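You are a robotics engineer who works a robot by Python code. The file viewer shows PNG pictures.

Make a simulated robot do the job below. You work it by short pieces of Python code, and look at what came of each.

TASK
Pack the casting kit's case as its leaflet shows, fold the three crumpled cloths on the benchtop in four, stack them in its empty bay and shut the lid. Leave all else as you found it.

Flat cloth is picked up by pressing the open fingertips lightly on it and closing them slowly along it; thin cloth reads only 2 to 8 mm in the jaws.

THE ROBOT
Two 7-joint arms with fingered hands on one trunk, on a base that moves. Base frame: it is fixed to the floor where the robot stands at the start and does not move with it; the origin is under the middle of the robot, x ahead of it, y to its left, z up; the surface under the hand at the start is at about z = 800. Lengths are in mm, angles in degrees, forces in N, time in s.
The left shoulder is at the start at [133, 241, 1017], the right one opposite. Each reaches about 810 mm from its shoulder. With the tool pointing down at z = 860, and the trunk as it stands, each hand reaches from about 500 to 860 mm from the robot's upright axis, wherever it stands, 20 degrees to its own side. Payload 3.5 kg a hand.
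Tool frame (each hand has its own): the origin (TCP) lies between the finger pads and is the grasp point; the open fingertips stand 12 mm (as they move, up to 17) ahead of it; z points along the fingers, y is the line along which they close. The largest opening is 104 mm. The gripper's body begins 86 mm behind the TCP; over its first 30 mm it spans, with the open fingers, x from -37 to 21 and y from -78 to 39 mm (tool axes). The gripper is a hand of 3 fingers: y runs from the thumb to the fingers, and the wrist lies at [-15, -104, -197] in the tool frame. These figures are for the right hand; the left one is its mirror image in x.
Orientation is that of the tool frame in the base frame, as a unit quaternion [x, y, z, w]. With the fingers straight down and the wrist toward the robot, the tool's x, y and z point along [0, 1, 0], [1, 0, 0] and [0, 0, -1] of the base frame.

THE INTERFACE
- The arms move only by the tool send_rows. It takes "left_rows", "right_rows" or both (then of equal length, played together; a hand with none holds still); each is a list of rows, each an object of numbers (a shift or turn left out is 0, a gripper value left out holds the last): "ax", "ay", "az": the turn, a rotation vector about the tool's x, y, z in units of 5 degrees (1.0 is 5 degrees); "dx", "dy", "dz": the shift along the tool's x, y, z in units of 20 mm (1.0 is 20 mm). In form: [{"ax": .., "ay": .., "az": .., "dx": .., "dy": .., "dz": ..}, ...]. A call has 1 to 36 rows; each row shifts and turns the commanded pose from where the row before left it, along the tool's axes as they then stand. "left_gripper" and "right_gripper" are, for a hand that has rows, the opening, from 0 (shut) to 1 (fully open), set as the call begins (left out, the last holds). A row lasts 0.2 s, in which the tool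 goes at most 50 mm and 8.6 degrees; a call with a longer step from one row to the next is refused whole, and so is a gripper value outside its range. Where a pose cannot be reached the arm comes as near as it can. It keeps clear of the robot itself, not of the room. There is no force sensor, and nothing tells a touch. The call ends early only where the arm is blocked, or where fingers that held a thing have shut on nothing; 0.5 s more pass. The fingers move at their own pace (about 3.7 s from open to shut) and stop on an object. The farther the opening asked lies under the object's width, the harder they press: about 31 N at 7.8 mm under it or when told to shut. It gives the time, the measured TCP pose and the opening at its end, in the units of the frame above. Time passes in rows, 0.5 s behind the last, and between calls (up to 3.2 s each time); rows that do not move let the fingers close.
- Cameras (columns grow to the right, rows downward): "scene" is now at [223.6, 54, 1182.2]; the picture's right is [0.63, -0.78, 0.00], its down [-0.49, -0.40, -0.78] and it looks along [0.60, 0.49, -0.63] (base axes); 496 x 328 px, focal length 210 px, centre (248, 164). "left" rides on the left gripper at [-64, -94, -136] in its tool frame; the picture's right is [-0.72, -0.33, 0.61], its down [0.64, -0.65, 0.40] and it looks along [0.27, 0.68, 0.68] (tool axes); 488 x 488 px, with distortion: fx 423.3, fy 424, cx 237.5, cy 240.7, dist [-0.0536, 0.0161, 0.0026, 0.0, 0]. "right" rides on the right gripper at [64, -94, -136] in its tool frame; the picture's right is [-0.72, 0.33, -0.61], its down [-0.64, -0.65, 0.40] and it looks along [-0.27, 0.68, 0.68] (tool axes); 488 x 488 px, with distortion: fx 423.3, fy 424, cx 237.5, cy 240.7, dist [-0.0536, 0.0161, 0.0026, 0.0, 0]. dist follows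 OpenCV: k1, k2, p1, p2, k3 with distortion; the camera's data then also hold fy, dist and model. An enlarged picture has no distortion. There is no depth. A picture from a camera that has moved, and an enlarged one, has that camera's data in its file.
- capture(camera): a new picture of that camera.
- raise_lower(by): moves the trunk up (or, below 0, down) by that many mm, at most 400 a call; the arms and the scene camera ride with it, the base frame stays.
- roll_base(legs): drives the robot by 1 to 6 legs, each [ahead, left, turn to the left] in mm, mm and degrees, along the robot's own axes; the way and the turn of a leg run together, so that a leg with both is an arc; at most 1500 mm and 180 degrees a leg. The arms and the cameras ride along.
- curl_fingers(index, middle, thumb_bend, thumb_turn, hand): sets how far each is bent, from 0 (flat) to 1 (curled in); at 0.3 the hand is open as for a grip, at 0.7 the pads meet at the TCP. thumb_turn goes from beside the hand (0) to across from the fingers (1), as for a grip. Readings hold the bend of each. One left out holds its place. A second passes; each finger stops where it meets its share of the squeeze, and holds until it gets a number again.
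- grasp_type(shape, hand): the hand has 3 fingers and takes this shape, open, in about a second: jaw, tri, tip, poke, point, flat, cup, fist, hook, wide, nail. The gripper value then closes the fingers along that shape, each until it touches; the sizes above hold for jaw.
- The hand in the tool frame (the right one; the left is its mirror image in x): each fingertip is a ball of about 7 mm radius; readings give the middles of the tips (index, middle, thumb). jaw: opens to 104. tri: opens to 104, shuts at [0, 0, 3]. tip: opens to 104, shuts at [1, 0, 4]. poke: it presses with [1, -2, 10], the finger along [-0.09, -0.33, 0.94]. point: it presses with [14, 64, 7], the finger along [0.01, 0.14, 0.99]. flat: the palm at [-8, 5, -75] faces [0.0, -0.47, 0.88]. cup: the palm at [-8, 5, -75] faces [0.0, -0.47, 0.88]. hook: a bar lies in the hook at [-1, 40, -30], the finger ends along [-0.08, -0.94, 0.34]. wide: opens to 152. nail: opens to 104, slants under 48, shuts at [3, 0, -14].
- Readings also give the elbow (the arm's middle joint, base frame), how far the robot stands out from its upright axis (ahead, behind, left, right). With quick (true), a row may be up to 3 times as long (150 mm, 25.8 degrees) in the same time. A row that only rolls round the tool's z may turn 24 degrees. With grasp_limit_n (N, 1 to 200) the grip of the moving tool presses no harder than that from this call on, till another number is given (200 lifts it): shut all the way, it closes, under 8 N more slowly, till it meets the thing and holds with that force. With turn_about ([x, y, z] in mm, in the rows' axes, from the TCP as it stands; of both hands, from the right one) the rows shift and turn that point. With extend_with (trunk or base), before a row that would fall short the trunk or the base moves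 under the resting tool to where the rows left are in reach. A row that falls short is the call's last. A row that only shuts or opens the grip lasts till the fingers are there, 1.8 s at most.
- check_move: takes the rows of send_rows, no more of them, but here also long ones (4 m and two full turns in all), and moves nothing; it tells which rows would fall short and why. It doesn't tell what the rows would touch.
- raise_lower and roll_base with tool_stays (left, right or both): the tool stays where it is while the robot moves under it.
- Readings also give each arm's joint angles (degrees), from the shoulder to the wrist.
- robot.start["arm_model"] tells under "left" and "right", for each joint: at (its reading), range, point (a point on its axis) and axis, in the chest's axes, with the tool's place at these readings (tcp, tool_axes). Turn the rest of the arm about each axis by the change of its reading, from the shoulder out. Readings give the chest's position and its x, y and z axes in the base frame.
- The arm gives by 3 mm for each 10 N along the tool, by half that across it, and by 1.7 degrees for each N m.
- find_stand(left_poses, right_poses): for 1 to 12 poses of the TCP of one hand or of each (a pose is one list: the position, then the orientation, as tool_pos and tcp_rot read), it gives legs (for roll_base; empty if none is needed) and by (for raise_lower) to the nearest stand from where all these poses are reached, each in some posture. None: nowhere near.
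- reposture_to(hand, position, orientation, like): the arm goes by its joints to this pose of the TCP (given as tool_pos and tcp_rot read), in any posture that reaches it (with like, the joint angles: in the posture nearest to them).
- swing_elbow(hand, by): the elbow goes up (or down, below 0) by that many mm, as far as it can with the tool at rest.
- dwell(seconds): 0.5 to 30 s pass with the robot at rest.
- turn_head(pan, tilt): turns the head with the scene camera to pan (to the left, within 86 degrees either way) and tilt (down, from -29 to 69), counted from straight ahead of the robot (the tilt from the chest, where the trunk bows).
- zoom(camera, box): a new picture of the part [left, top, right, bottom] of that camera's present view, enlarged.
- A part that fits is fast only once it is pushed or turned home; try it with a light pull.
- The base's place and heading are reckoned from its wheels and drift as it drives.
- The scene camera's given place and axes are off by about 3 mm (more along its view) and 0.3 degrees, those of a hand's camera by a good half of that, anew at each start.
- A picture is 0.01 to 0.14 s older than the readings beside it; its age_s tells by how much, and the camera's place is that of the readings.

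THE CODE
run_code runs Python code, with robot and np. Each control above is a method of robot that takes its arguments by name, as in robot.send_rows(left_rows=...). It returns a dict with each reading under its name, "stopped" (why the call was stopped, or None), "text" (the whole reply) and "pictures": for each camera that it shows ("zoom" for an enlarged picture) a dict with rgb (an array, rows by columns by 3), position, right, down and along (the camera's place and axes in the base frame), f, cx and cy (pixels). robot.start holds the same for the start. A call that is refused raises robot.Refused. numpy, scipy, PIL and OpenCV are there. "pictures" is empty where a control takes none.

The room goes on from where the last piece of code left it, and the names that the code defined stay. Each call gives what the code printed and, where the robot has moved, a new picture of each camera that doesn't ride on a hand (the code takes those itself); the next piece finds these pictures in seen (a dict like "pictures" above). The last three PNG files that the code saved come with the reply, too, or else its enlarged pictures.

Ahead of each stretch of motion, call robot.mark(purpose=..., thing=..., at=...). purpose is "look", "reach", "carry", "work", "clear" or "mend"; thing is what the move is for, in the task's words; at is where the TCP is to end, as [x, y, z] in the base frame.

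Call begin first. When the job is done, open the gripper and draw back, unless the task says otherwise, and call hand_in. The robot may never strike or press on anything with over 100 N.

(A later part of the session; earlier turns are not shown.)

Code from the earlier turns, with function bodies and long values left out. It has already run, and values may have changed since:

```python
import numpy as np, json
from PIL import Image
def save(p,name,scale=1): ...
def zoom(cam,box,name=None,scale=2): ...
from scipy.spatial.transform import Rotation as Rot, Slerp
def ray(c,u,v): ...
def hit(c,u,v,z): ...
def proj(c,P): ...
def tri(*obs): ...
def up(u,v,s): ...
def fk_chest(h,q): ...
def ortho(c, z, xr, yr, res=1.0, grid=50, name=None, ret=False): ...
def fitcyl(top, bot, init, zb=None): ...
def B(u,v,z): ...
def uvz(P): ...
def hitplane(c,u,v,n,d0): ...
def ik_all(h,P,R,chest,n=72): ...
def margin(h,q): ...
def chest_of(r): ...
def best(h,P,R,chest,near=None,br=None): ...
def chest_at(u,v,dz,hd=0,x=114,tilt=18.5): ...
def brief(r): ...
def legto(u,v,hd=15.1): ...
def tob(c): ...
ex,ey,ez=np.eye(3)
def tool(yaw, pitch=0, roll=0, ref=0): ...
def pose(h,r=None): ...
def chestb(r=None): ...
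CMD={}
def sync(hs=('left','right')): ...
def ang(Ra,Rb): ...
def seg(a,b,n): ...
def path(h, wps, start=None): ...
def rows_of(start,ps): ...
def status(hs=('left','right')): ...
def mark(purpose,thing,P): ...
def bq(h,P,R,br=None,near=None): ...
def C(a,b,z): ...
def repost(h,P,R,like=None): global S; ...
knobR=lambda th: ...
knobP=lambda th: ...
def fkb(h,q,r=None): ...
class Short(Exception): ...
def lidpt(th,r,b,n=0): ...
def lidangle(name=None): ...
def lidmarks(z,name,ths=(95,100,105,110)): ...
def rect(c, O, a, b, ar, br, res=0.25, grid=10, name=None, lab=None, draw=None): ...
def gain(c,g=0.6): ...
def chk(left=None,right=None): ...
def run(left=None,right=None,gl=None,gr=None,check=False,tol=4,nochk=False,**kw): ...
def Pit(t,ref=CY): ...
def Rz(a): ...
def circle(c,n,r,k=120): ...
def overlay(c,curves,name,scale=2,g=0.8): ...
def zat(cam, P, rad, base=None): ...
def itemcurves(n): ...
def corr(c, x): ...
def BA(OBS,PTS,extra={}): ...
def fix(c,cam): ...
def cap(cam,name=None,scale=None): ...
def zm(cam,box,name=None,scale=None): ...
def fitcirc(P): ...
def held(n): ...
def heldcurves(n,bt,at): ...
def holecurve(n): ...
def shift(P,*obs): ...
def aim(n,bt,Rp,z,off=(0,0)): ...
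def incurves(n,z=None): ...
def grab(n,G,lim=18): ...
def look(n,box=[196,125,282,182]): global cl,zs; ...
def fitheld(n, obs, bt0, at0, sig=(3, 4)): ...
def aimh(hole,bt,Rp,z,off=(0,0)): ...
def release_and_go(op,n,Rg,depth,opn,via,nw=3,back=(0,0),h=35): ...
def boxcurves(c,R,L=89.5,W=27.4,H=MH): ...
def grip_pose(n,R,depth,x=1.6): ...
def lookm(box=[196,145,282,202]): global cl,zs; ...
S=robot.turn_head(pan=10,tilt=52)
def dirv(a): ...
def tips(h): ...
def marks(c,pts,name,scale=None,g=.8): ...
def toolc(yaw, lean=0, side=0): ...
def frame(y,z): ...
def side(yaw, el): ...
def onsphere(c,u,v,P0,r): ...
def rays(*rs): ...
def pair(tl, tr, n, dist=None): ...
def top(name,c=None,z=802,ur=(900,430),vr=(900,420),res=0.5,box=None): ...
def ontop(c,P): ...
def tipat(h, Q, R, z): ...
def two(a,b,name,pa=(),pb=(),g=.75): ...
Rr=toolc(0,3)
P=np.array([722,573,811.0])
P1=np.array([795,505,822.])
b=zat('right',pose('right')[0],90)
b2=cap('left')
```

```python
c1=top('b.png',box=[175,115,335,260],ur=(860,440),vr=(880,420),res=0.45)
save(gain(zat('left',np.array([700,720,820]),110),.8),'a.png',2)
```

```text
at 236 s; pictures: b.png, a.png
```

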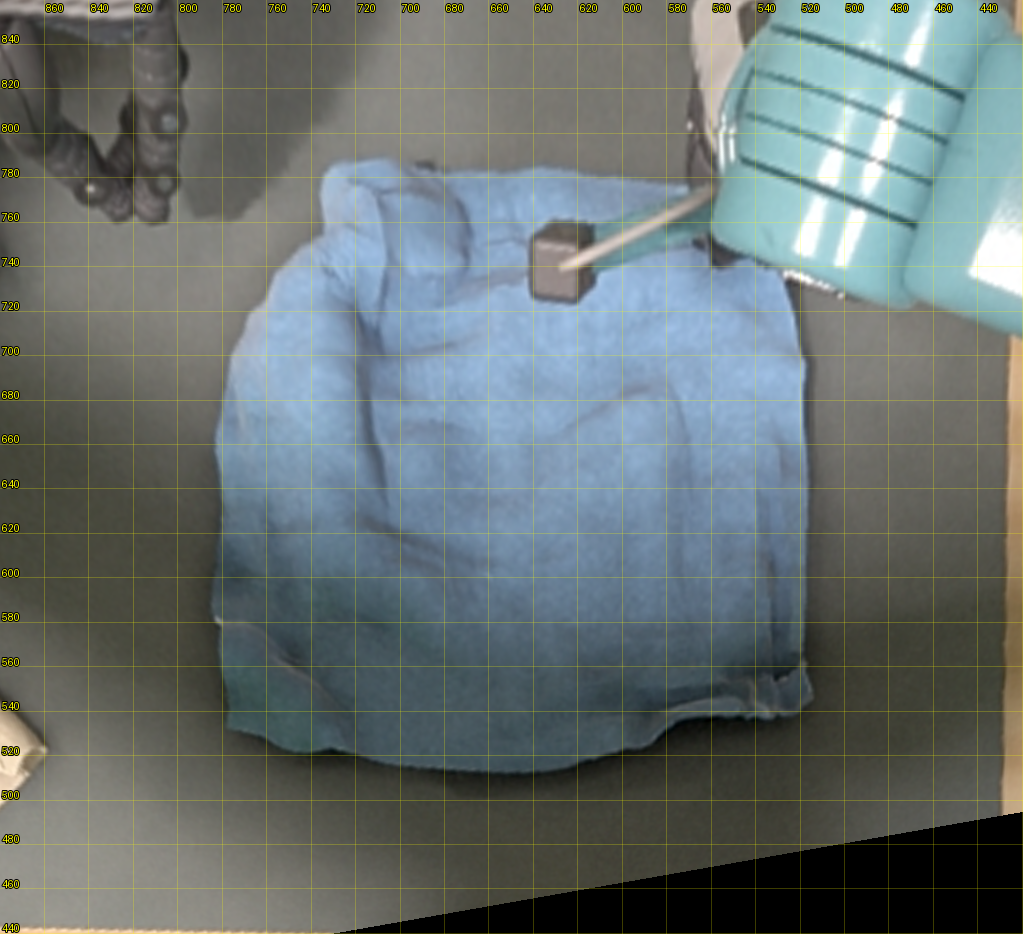

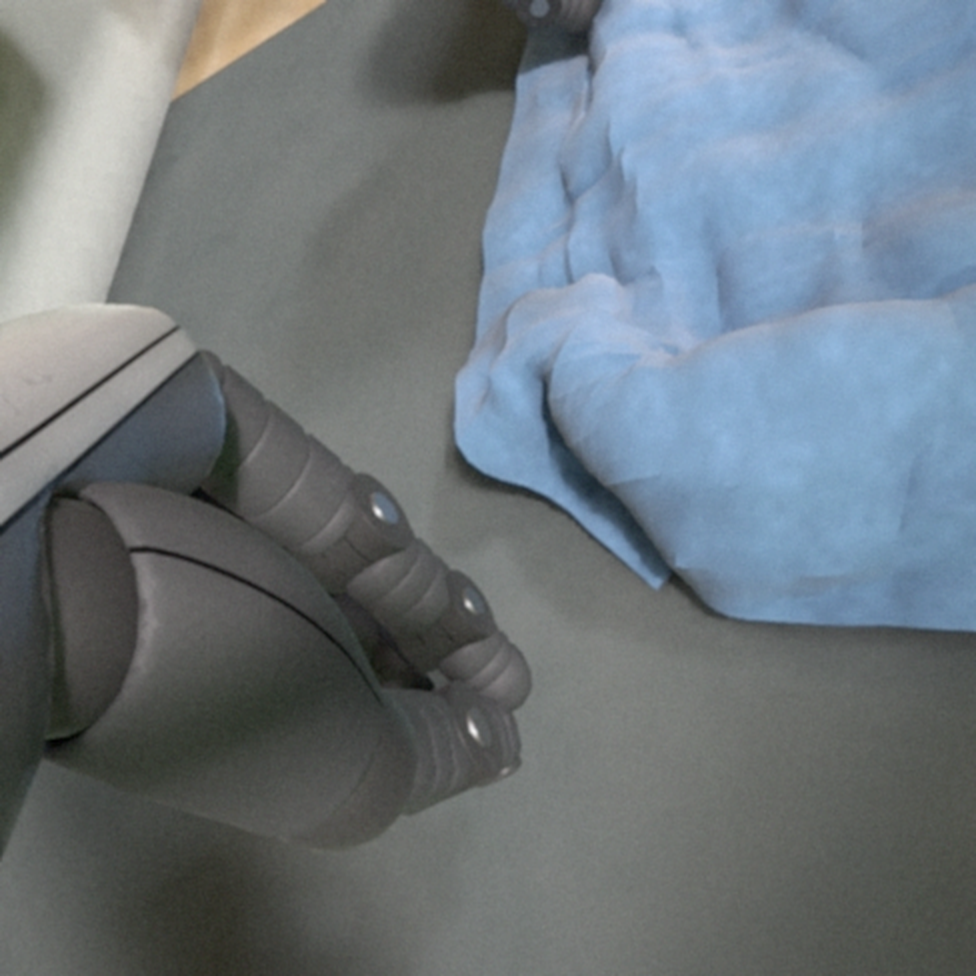

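```python
P1=np.array([738,496,820.]); mark('work','blue cloth',P1)
run(right=path('right',[(P1,Rr,10)]))
c1=top('b.png',box=[175,115,335,260],ur=(860,440),vr=(880,420),res=0.45)
save(gain(zat('left',np.array([700,700,820]),110),.8),'a.png',2)
```

```text
right at [738.  496.  819.5] err [-0.  -0.  -0.5] 0.3 open 1.2 q [59, 29, -79, 92, 19, -67, 72]
at 237 s; pictures: scene, b.png, a.png
```

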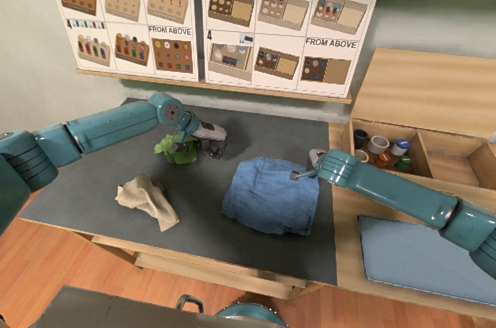

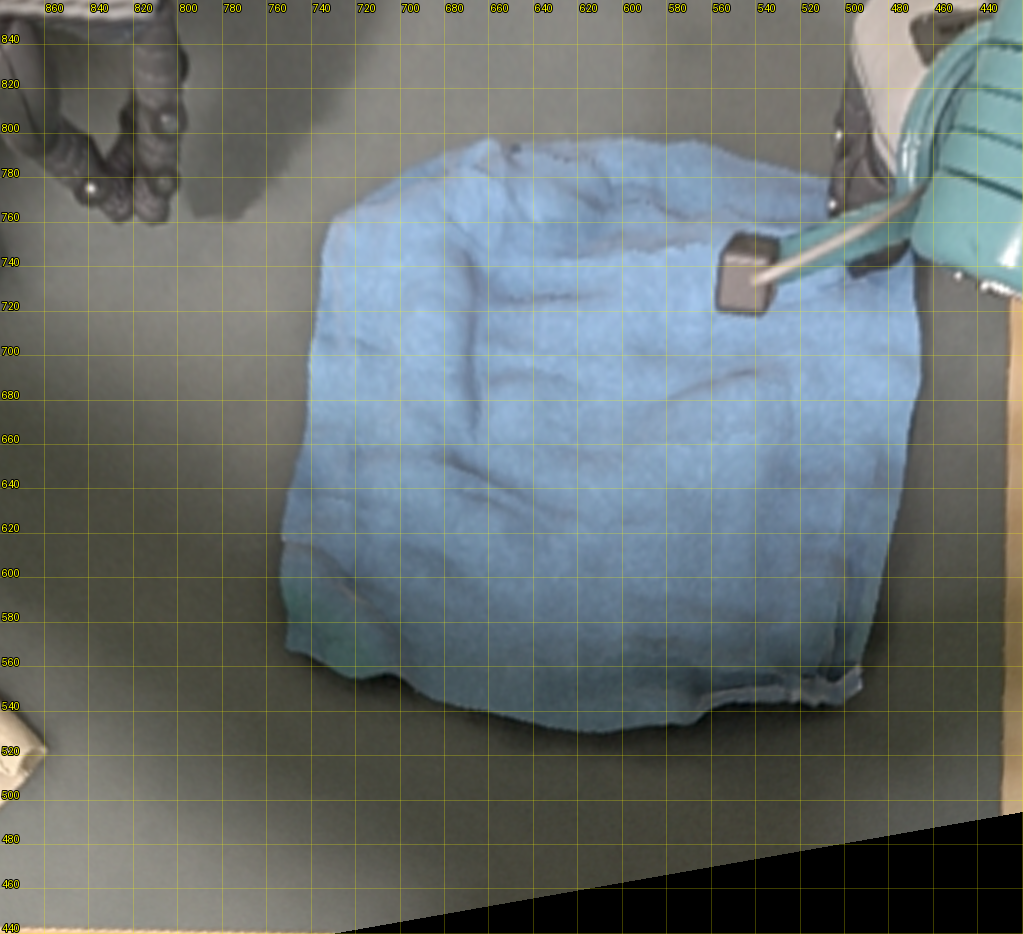

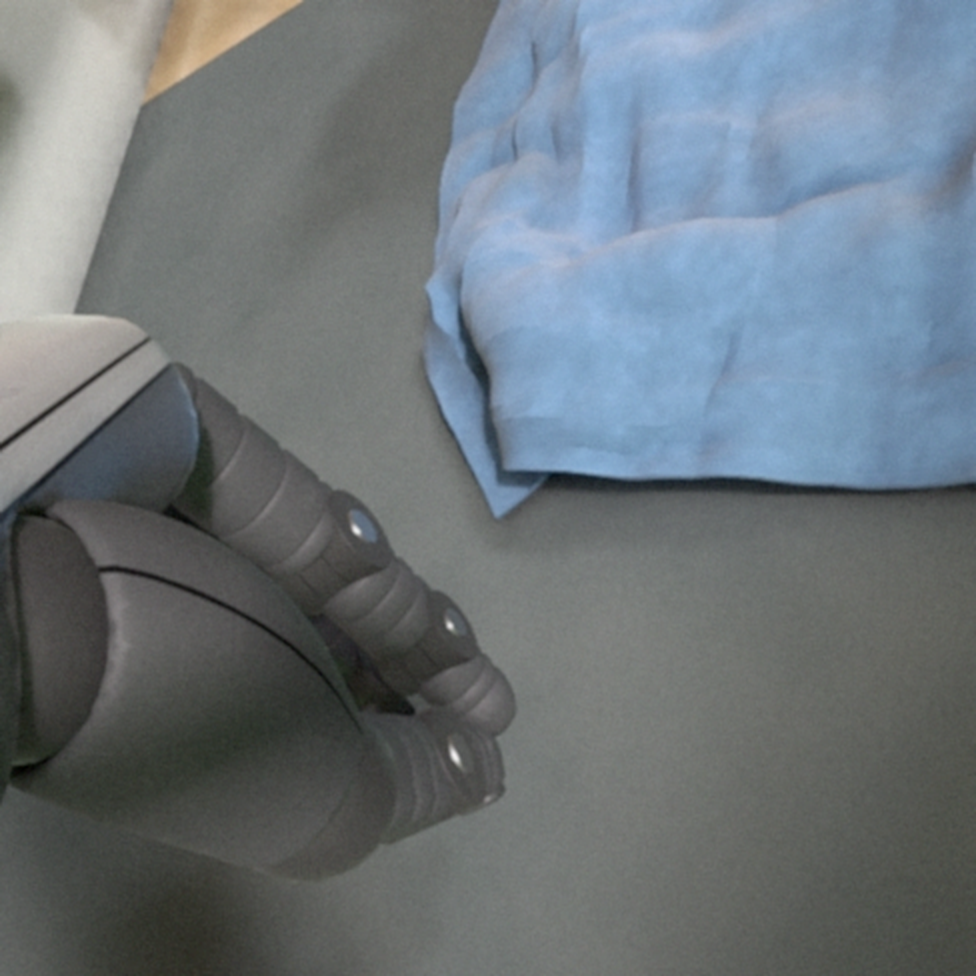

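```python
ca=zat('scene',np.array([575,735,805]),45); cb=zat('scene',np.array([555,515,805]),45)
ia,oa=rect(gain(ca,.55),[0,0,803],ey,ex,(790,670),(640,520),res=0.17,grid=10)
ib,ob=rect(gain(cb,.55),[0,0,803],ey,ex,(590,470),(620,500),res=0.17,grid=10)
Image.fromarray(np.concatenate([np.array(ia),np.array(ib)],1)).save('a.png')
save(gain(cap('left'),.8),'b.png',2)
for u in (570,490):
  for yaw in (0,15,25,40):
    print(u,yaw,[ (np.round(q[0]).astype(int).tolist(),round(q[1]),round(q[2])) if q is not None and q[0] is not None else None for q in (bq('left',(u,730,825),toolc(-yaw,2),-1),bq('right',(u,510,825),toolc(yaw,2),-1))])
```

```text
570 0 [([-6, -5, -20, 126, -19, -78, 13], 18, 313), ([87, 25, -127, 125, 20, -82, 122], 19, 320)]
570 15 [([-5, -2, -15, 127, -4, -77, -3], 17, 310), ([85, 33, -126, 126, 13, -70, 107], 18, 315)]
570 25 [([-5, -5, -10, 126, 5, -79, -18], 18, 313), ([87, 36, -127, 126, 11, -60, 99], 18, 317)]
570 40 [([-1, 1, -8, 124, 19, -83, -29], 20, 324), ([86, 42, -124, 123, 13, -46, 80], 21, 326)]
490 0 [([-24, -6, -23, 137, -25, -71, 11], 7, 265), ([-24, -7, -27, 135, -30, -71, 14], 9, 274)]
490 15 [([-23, -4, -17, 139, -8, -72, -7], 5, 259), ([-23, -6, -21, 137, -13, -71, -4], 7, 266)]
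490 25 [([-22, -3, -13, 139, 3, -74, -18], 5, 260), ([-22, -5, -17, 137, -2, -73, -16], 7, 265)]
490 40 [([-18, -2, -8, 137, 17, -81, -34], 7, 268), ([-18, -4, -12, 136, 12, -80, -31], 8, 270)]
at 237 s; pictures: a.png, b.png
```

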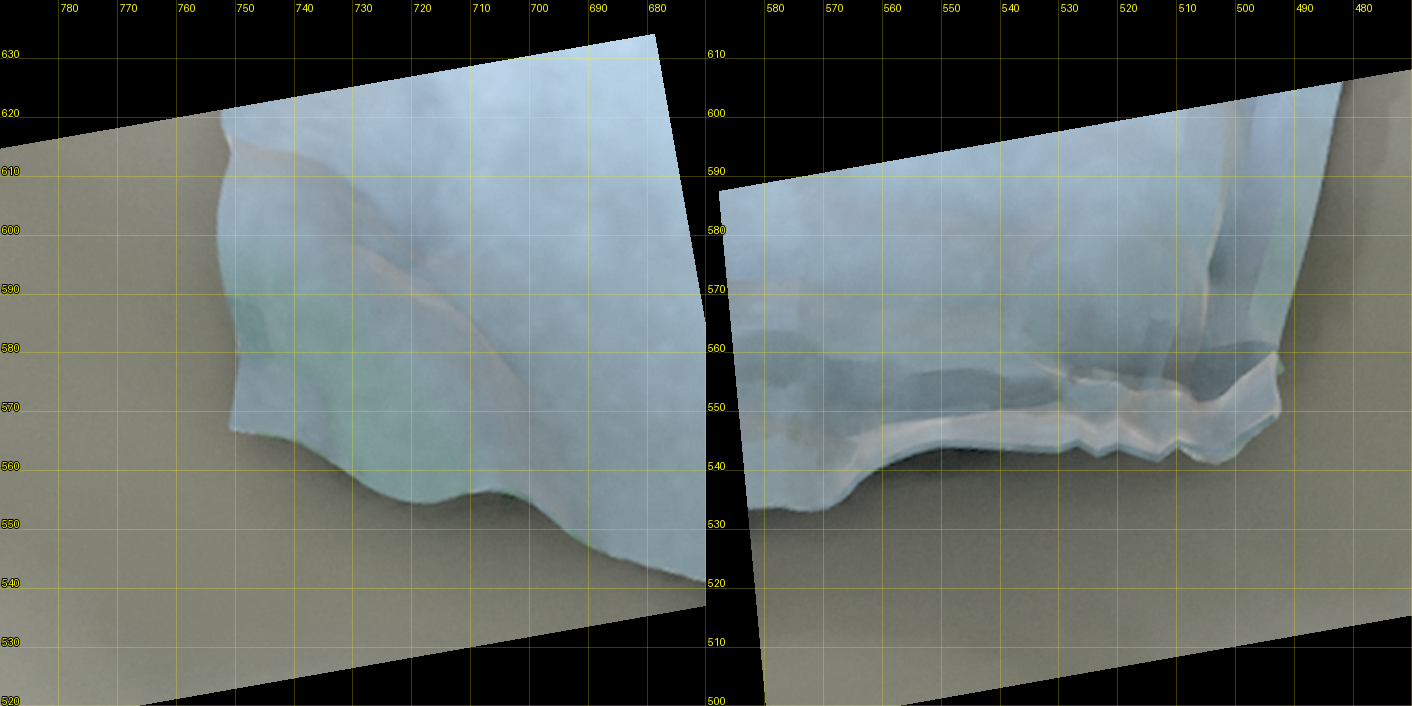

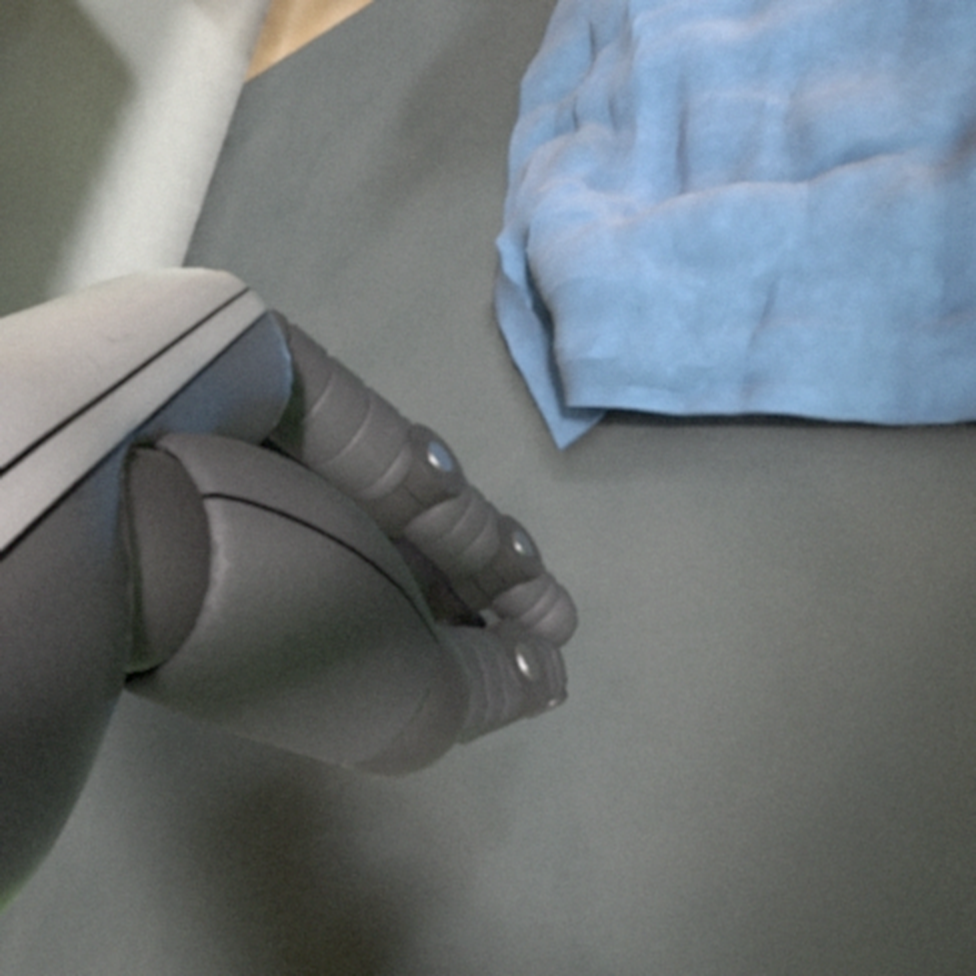

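```python
mark('clear','blue cloth',(744,494,850))
run(right=path('right',[((746,494,816),Rr,8)]),quiet=True)
run(right=[CMD['right']]*2+path('right',[((744,494,852),Rr,12)]),gr=30)
PA=np.array([578,730,850.]); PB=np.array([546,519,850.]); RA=toolc(-20,2); RBb=toolc(5,2)
mark('reach','blue cloth',PB)
S=robot.roll_base(legs=[legto(125,612)]); sync(); print(S['stopped'],S['robot x, y, heading'])
pl,pr=pair((PA,RA),(PB,RBb),6)
run(pl,pr,gl=28,gr=24)
c1=top('b.png',box=[175,95,335,240],ur=(860,440),vr=(880,420),res=0.45)
a=zat('left',np.array([578,730,808]),55); b=zat('right',np.array([546,515,810]),55); two(a,b,'a.png',[(567,751,803),(578,730,803)],[(546,519,803)])
```

```text
right at [743.4 494.1 851.9] err [-0.6  0.1 -0.1] 0.3 open 31.9 q [63, 30, -78, 95, 23, -70, 71]
None [-38.2, 624.7, 14.8]
left at [577.8 730.8 850.4] err [-0.2  0.8  0.4] 0.1 open 28.3 q [50, 42, -72, 118, 23, -67, 55]
right at [545.3 518.8 850.5] err [-0.7 -0.2  0.5] 0.4 open 23.3 q [55, 35, -83, 122, 14, -85, 80]
at 244 s; pictures: scene, b.png, a.png
```

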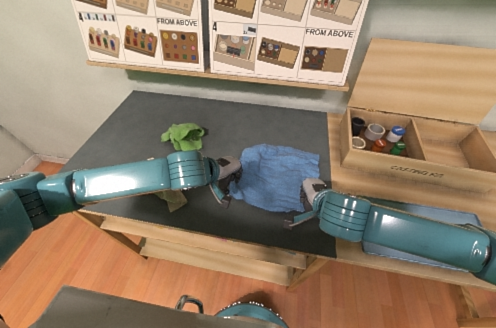

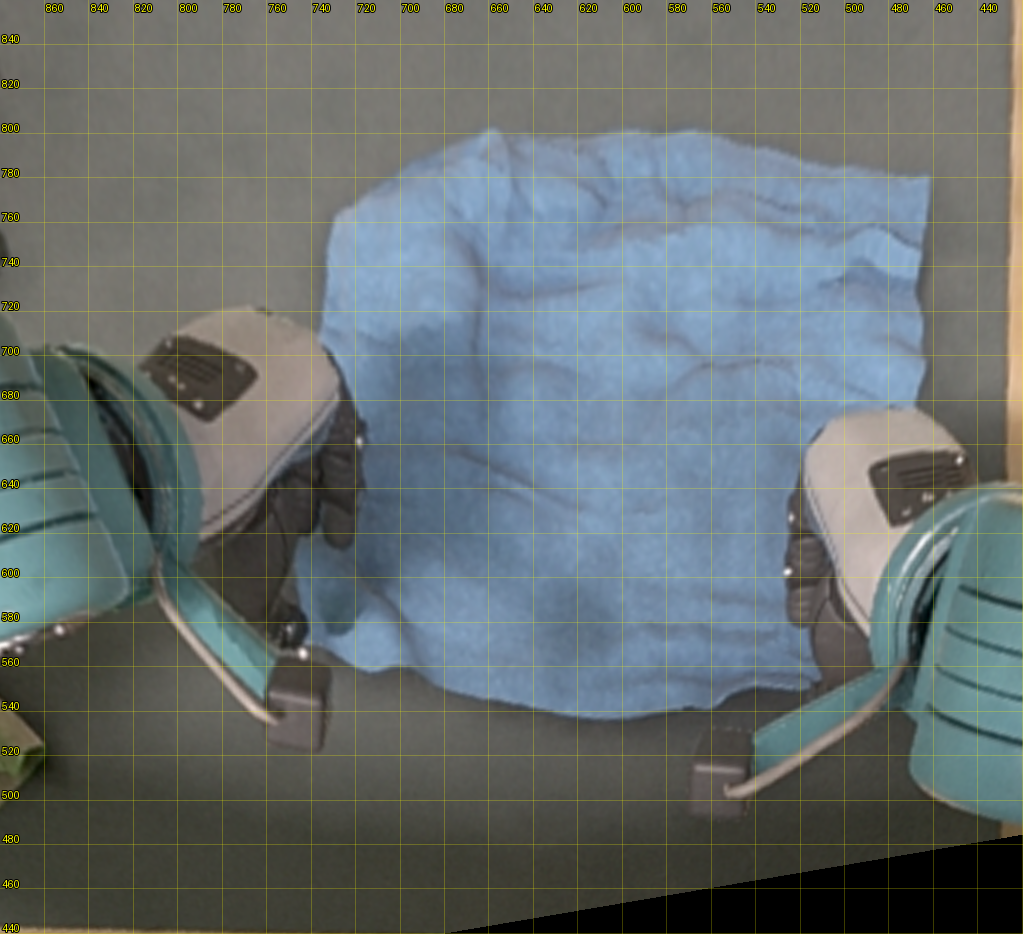

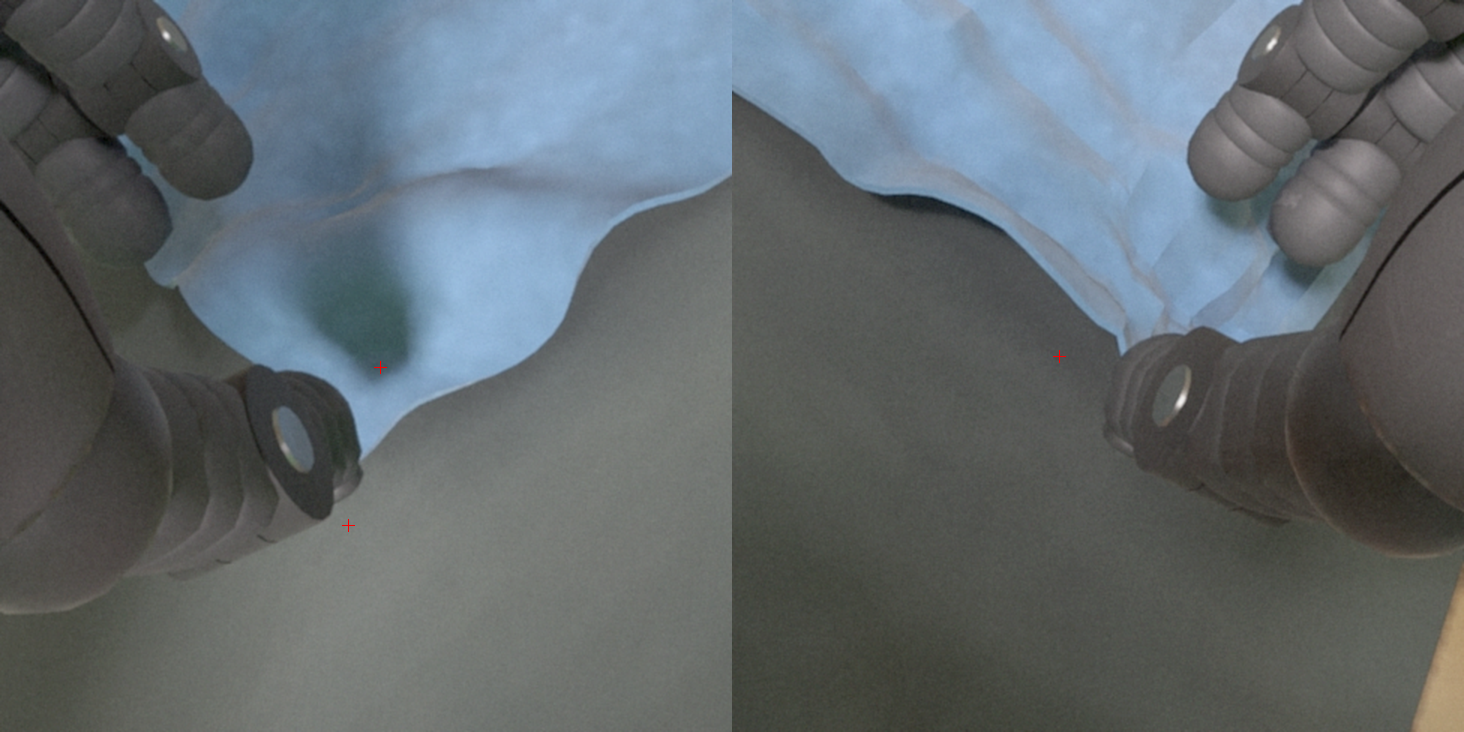

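```python
ca=zat('scene',np.array([575,725,805]),45); cb=zat('scene',np.array([555,535,805]),45)
def pan(items,name,res=0.25,g=.7):
    ims=[np.array(rect(gain(c,g),[0,0,z],ey,ex,vr,ur,res=res,grid=10,lab=20)[0]) for c,z,vr,ur in items]
    n=len(ims)
    if n==4: im=np.concatenate([np.concatenate(ims[:2],1),np.concatenate(ims[2:],1)],0)
    else: im=np.concatenate(ims,1)
    Image.fromarray(im).save(name)
pan([(a,804,(790,660),(640,520)),(b,804,(600,470),(620,500)),(ca,804,(790,660),(640,520)),(cb,804,(600,470),(620,500))],'a.png',res=.22)
print(a['position'],b['position'],ca['position'])
```

```text
[462.55 705.18 981.75] [441.48 574.42 981.7 ] [ 260.42  626.37 1371.01]
at 244 s; pictures: a.png
```

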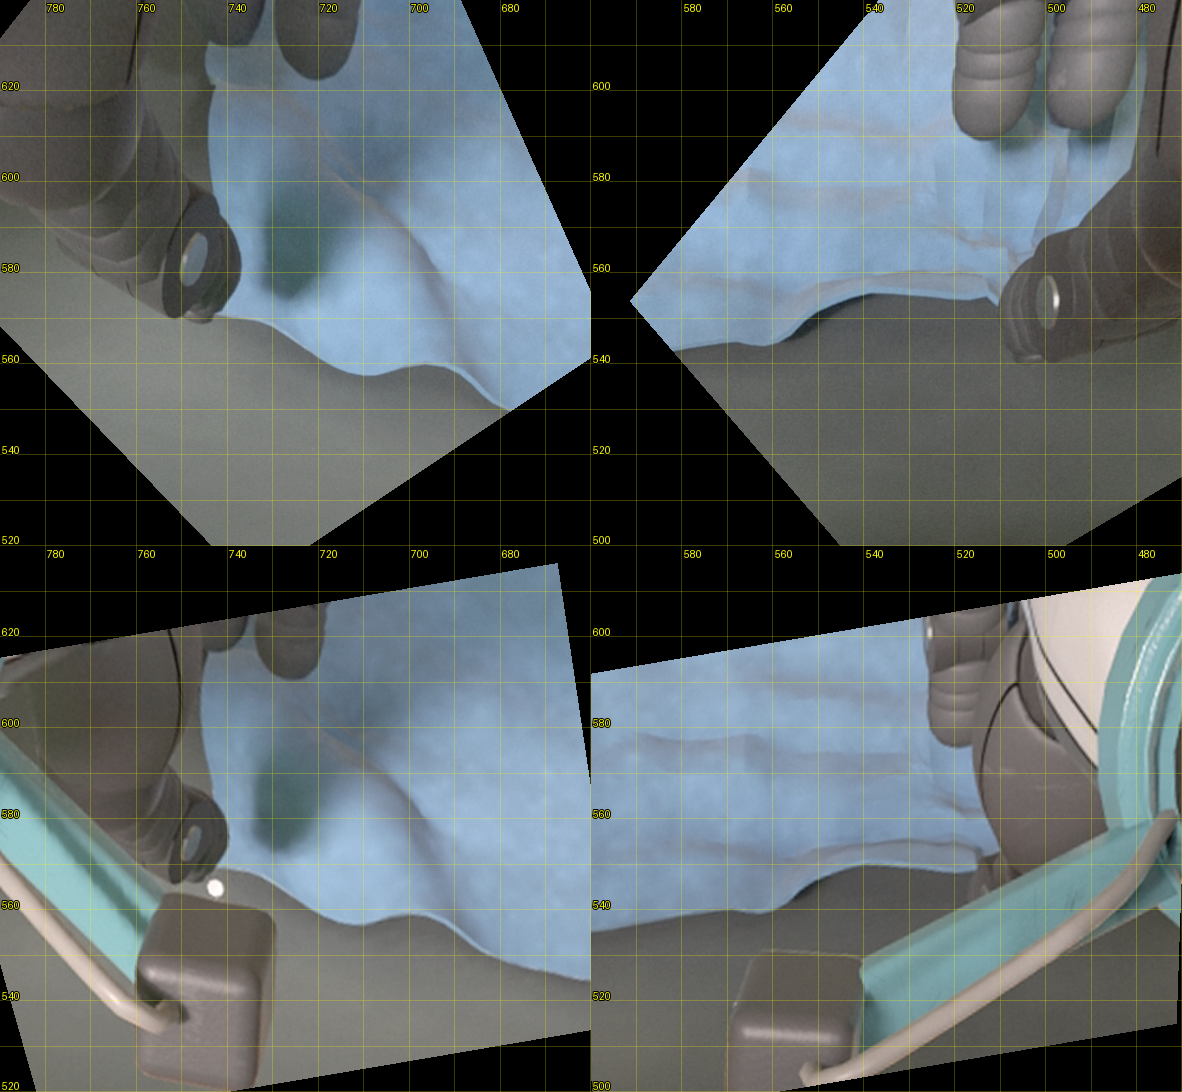

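```python
RA=toolc(-20,2); RBb=toolc(5,2); PA=np.array([598,721,811.3]); PB=np.array([553,508,812.5])
pl=path('left',[(PA+[0,0,14],RA,12,3),(PA,RA,5)]); pr=path('right',[(PB+[0,0,14],RBb,12,3),(PB,RBb,5)])
run(pl,pr,gl=36,gr=28)
print(tips('left').round(1),tips('right').round(1))
a0=zat('left',PA,55); b0=zat('right',PB,55); two(a0,b0,'a.png')
def hold(n,hs,**kw):
    try: run(**{h:[CMD[h]]*n for h in hs},nochk=True,**kw)
    except Short as e: print('!',e)
    for h in hs: print(h,S[h+'_opening'],S[h+'_fingertips'],tips(h)[:,2].round(1))
hold(2,['left','right'],gl=0,gr=0,grasp_limit_n=7)
a=zat('left',PA,55); b=zat('right',PB,55); two(a,b,'b.png')
```

```text
left at [598.1 721.6 813.6] err [0.1 0.6 2.3] 0.2 open 35.8 q [49, 38, -74, 108, 20, -61, 55]
right at [552.2 508.  813. ] err [-0.8 -0.   0.5] 0.2 open 27.8 q [53, 36, -85, 117, 10, -78, 81]
[[619.9 707.1 810.8]
 [625.3 723.3 810.7]
 [574.6 731.1 809.8]] [[572.4 515.6 809.3]
 [573.2 499.5 810. ]
 [530.4 506.2 809.1]]
left at [597.1 721.8 813.2] err [-0.9  0.8  1.9] 0.2 open 0.0 q [49, 38, -74, 108, 20, -61, 55]
right at [552.4 508.8 814.6] err [-0.6  0.8  2.1] 0.3 open 0.0 q [53, 36, -85, 117, 10, -78, 81]
left 0.0 [[-5.9, -2.0, 1.4], [11.6, -2.1, 3.2], [0.4, -16.4, 3.3]] [811.7 809.9 809.4]
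right 0.0 [[6.6, 1.4, 4.3], [-12.3, 5.1, 6.1], [-1.4, -6.5, 3.7]] [810.3 808.7 810.7]
at 248 s; pictures: scene, a.png, b.png
```

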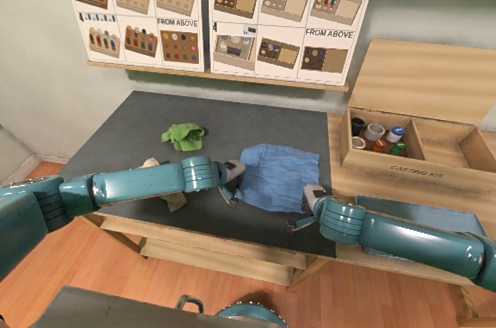

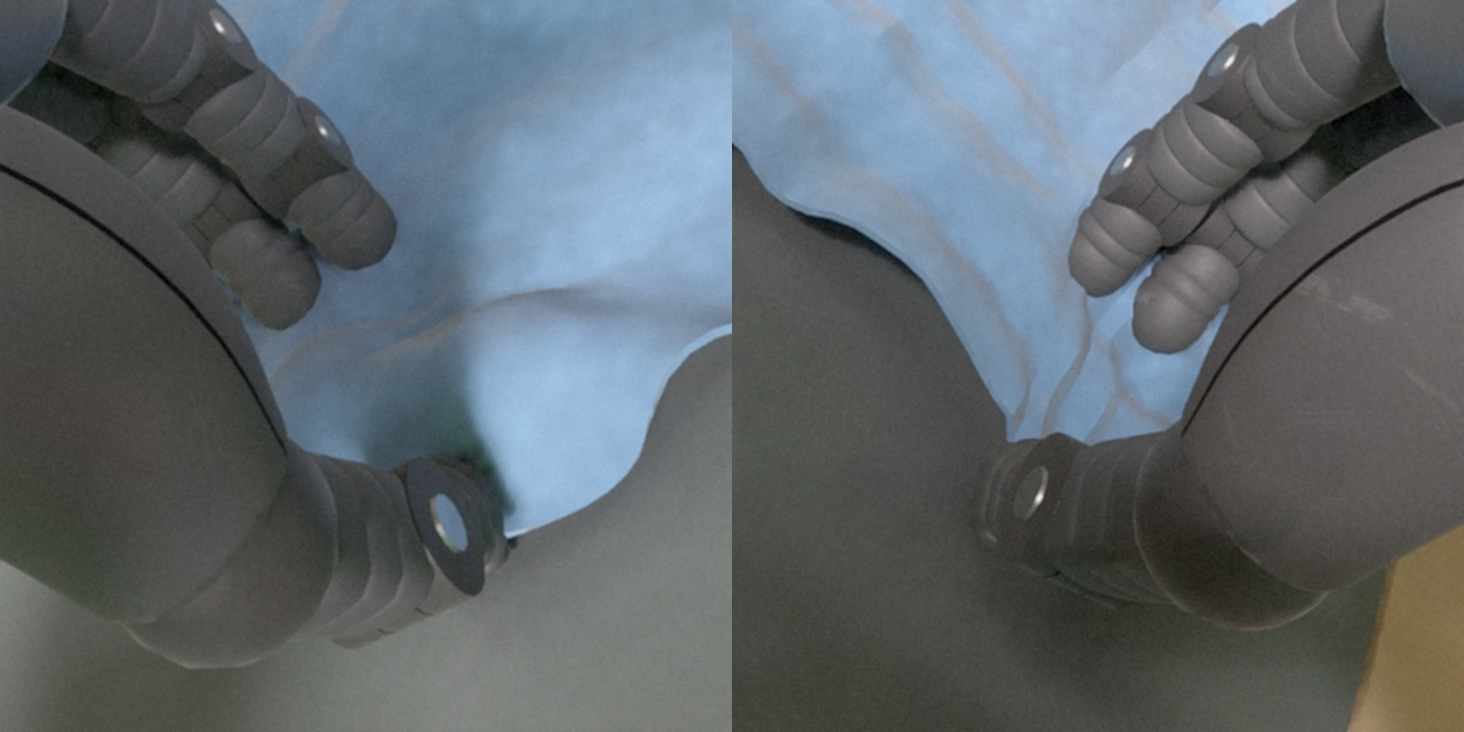

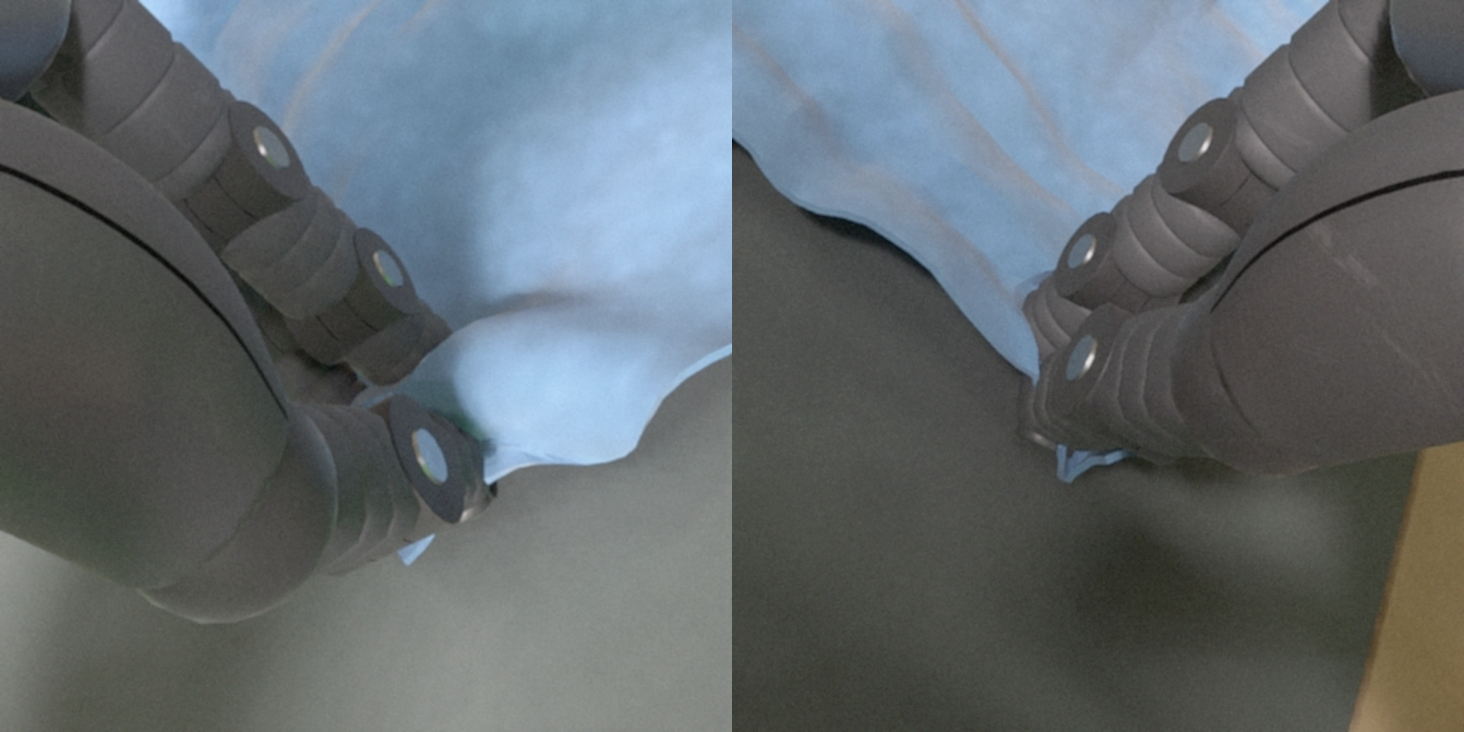

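```python
mark('work','blue cloth',PB+[0,0,18])
pl=[CMD['left']]*3+path('left',[(PA+[-3,1,18],RA,5)]); pr=[CMD['right']]*3+path('right',[(PB+[-3,0,18],RBb,5)])
try: run(pl,pr,gl=0,gr=0,grasp_limit_n=20)
except Short as e: print(e)
for h in('left','right'): print(h,S[h+'_opening'],S[h+'_fingertips'])
a=zat('left',PA+[0,0,8],55); b=zat('right',PB+[0,0,8],55); two(a,b,'b.png')
```

```text
left at [595.4 722.3 829.2] err [ 0.4  0.3 -0.1] 0.1 open 0.0 q [50, 39, -73, 111, 22, -63, 55]
right at [549.  508.1 830.3] err [-1.   0.1 -0.2] 0.4 open 0.0 q [54, 37, -84, 120, 12, -81, 80]
left 0.0 [[-6.6, -0.5, 3.0], [10.2, -2.9, 3.1], [0.1, -15.2, 3.5]]
right 0.0 [[7.3, -1.2, 3.5], [-10.4, 3.9, 6.0], [-3.2, -2.8, 3.4]]
at 250 s; pictures: scene, b.png
```

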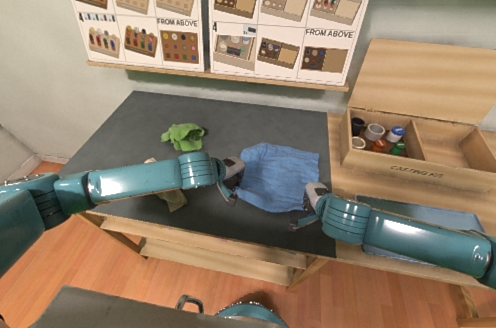

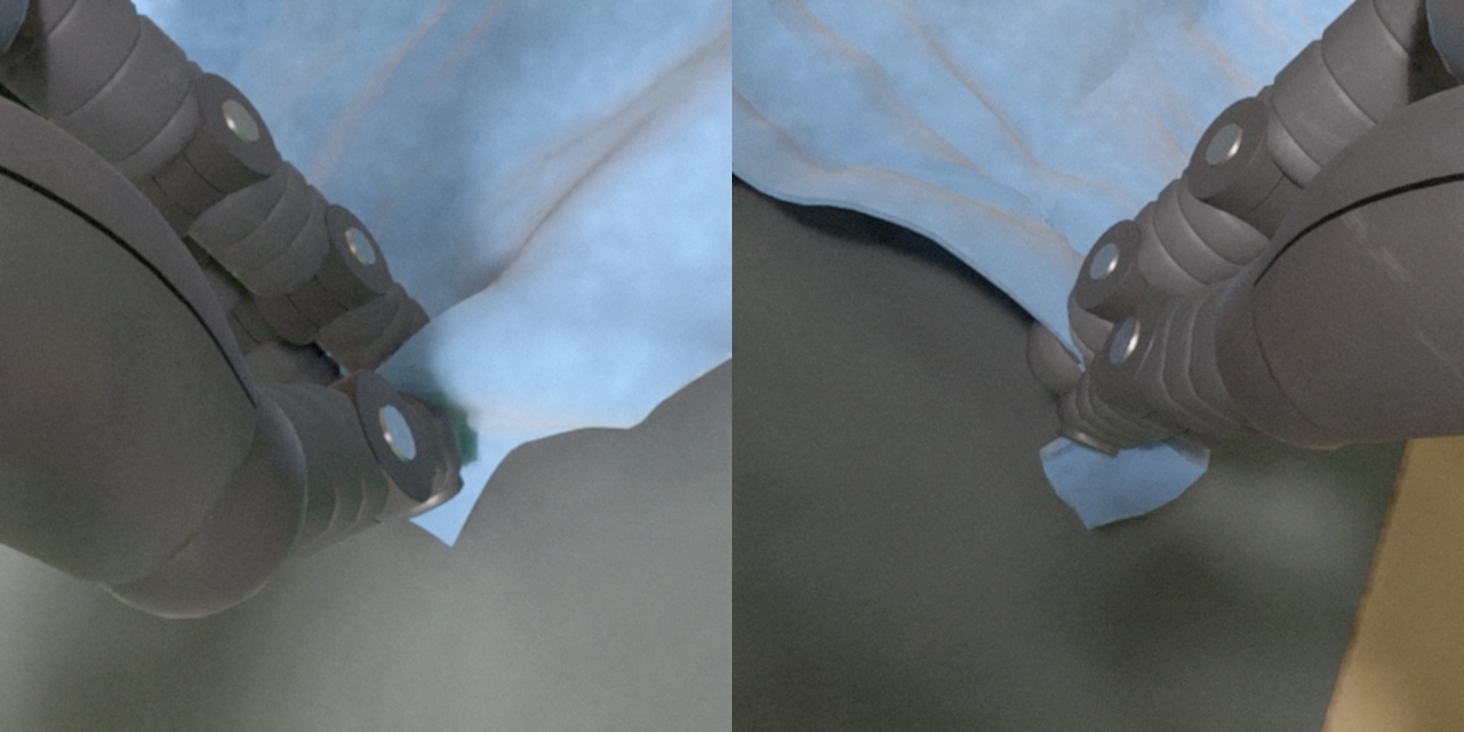

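```python
PA1=np.array([508,745,836.]); PB1=np.array([486,521,834.]); mark('work','blue cloth',PB1)
pl,pr=pair((PA1,toolc(-20,2)),(PB1,toolc(5,2)),8)
run(pl,pr)
c1=top('b.png',box=[175,95,335,240],ur=(860,440),vr=(880,420),res=0.45)
two(cap('left'),cap('right'),'a.png')
```

```text
left at [508.  745.6 835.4] err [-0.   0.6 -0.6] 0.1 open 0.0 q [42, 49, -75, 130, 13, -69, 62]
right at [485.3 521.3 834.1] err [-0.7  0.3  0.1] 0.4 open 0.0 q [49, 36, -88, 130, 5, -91, 85]
at 253 s; pictures: scene, b.png, a.png
```

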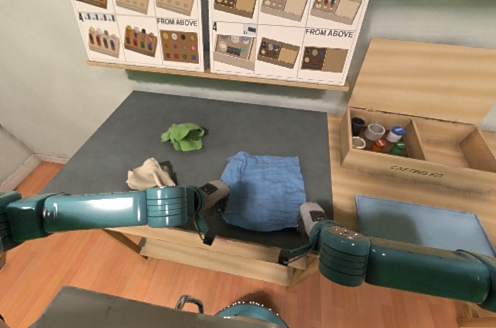

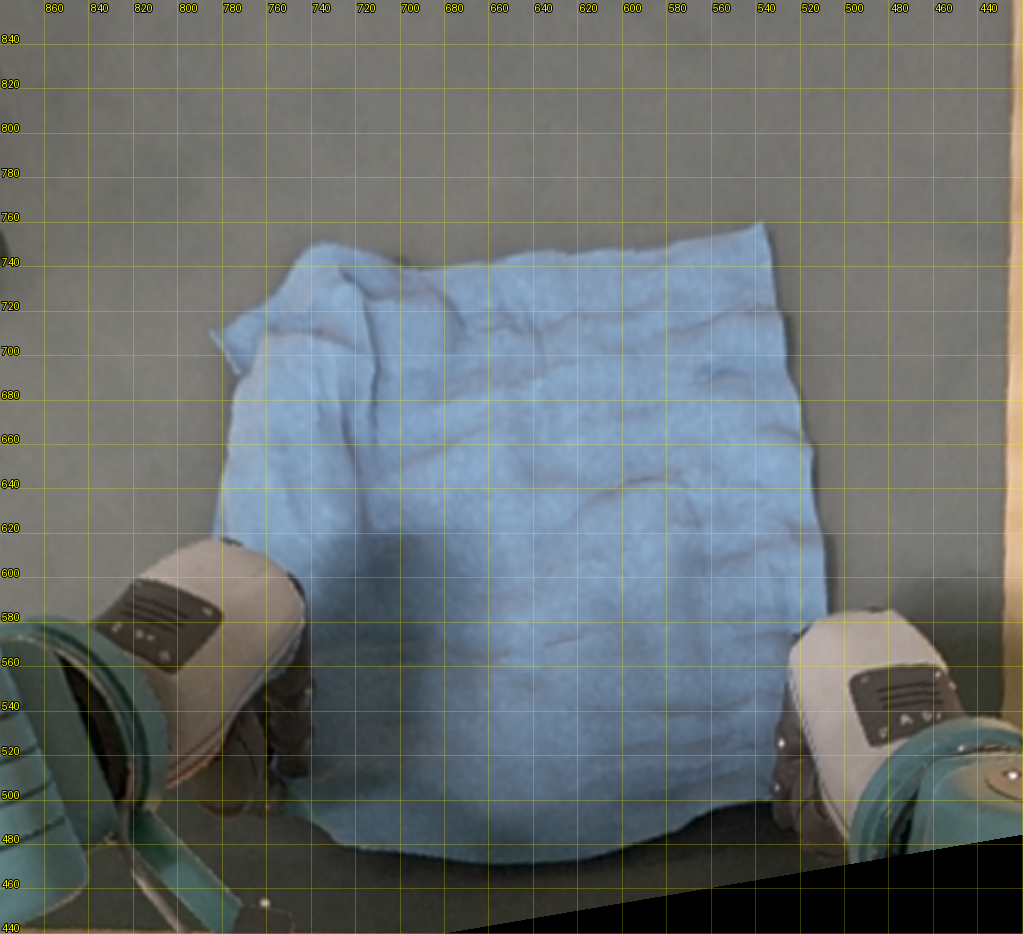

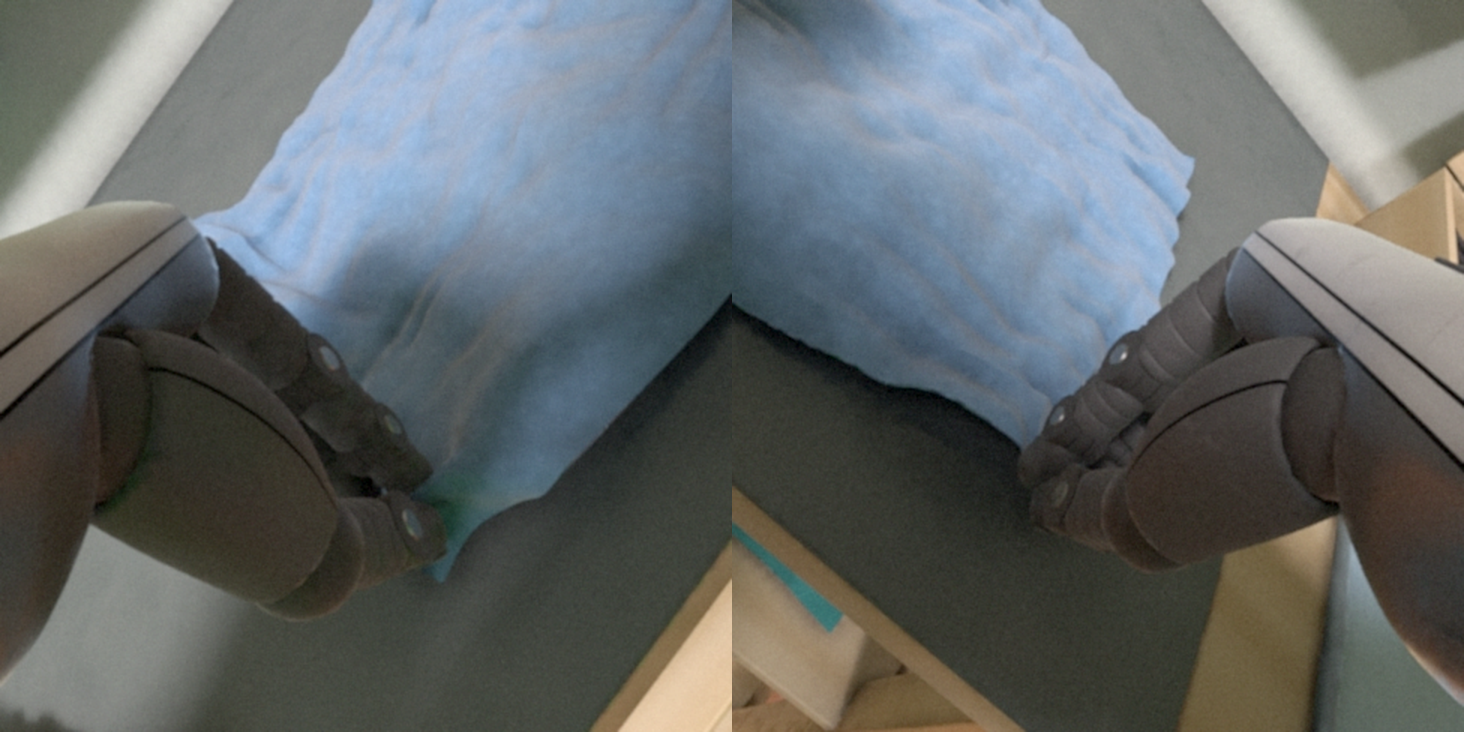

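```python
def arc(h,P1,R1,hgt,n,t1=1.0):
    P0,R0=CMD[h]; P1=np.asarray(P1,float); rv=Rot.from_matrix(R0.T@R1).as_rotvec(); out=[]
    for t in np.arange(1,n+1)/n*t1:
        out.append((P0+(P1-P0)*t+ez*hgt*np.sin(np.pi*t),R0@Rot.from_rotvec(rv*t).as_matrix()))
    return out
TA=np.array([708,776,842.]); TB=np.array([742,554,826.]); mark('work','blue cloth',TB)
pl=arc('left',TA,toolc(-3,0),55,13,.93); pr=arc('right',TB,toolc(14,0),68,13,.93)
run(pl,pr)
c1=top('b.png',box=[175,95,335,240],ur=(860,440),vr=(880,420),res=0.45)
two(cap('left'),cap('right'),'a.png')
```

```text
left at [693.9 774.9 853.4] err [-0.1  1.1 -0.2] 0.2 open 0.0 q [57, 34, -66, 93, 29, -66, 54]
right at [723.4 551.3 841.7] err [-0.7 -0.4  0.3] 0.4 open 0.0 q [67, 18, -78, 75, 34, -58, 51]
at 256 s; pictures: scene, b.png, a.png
```

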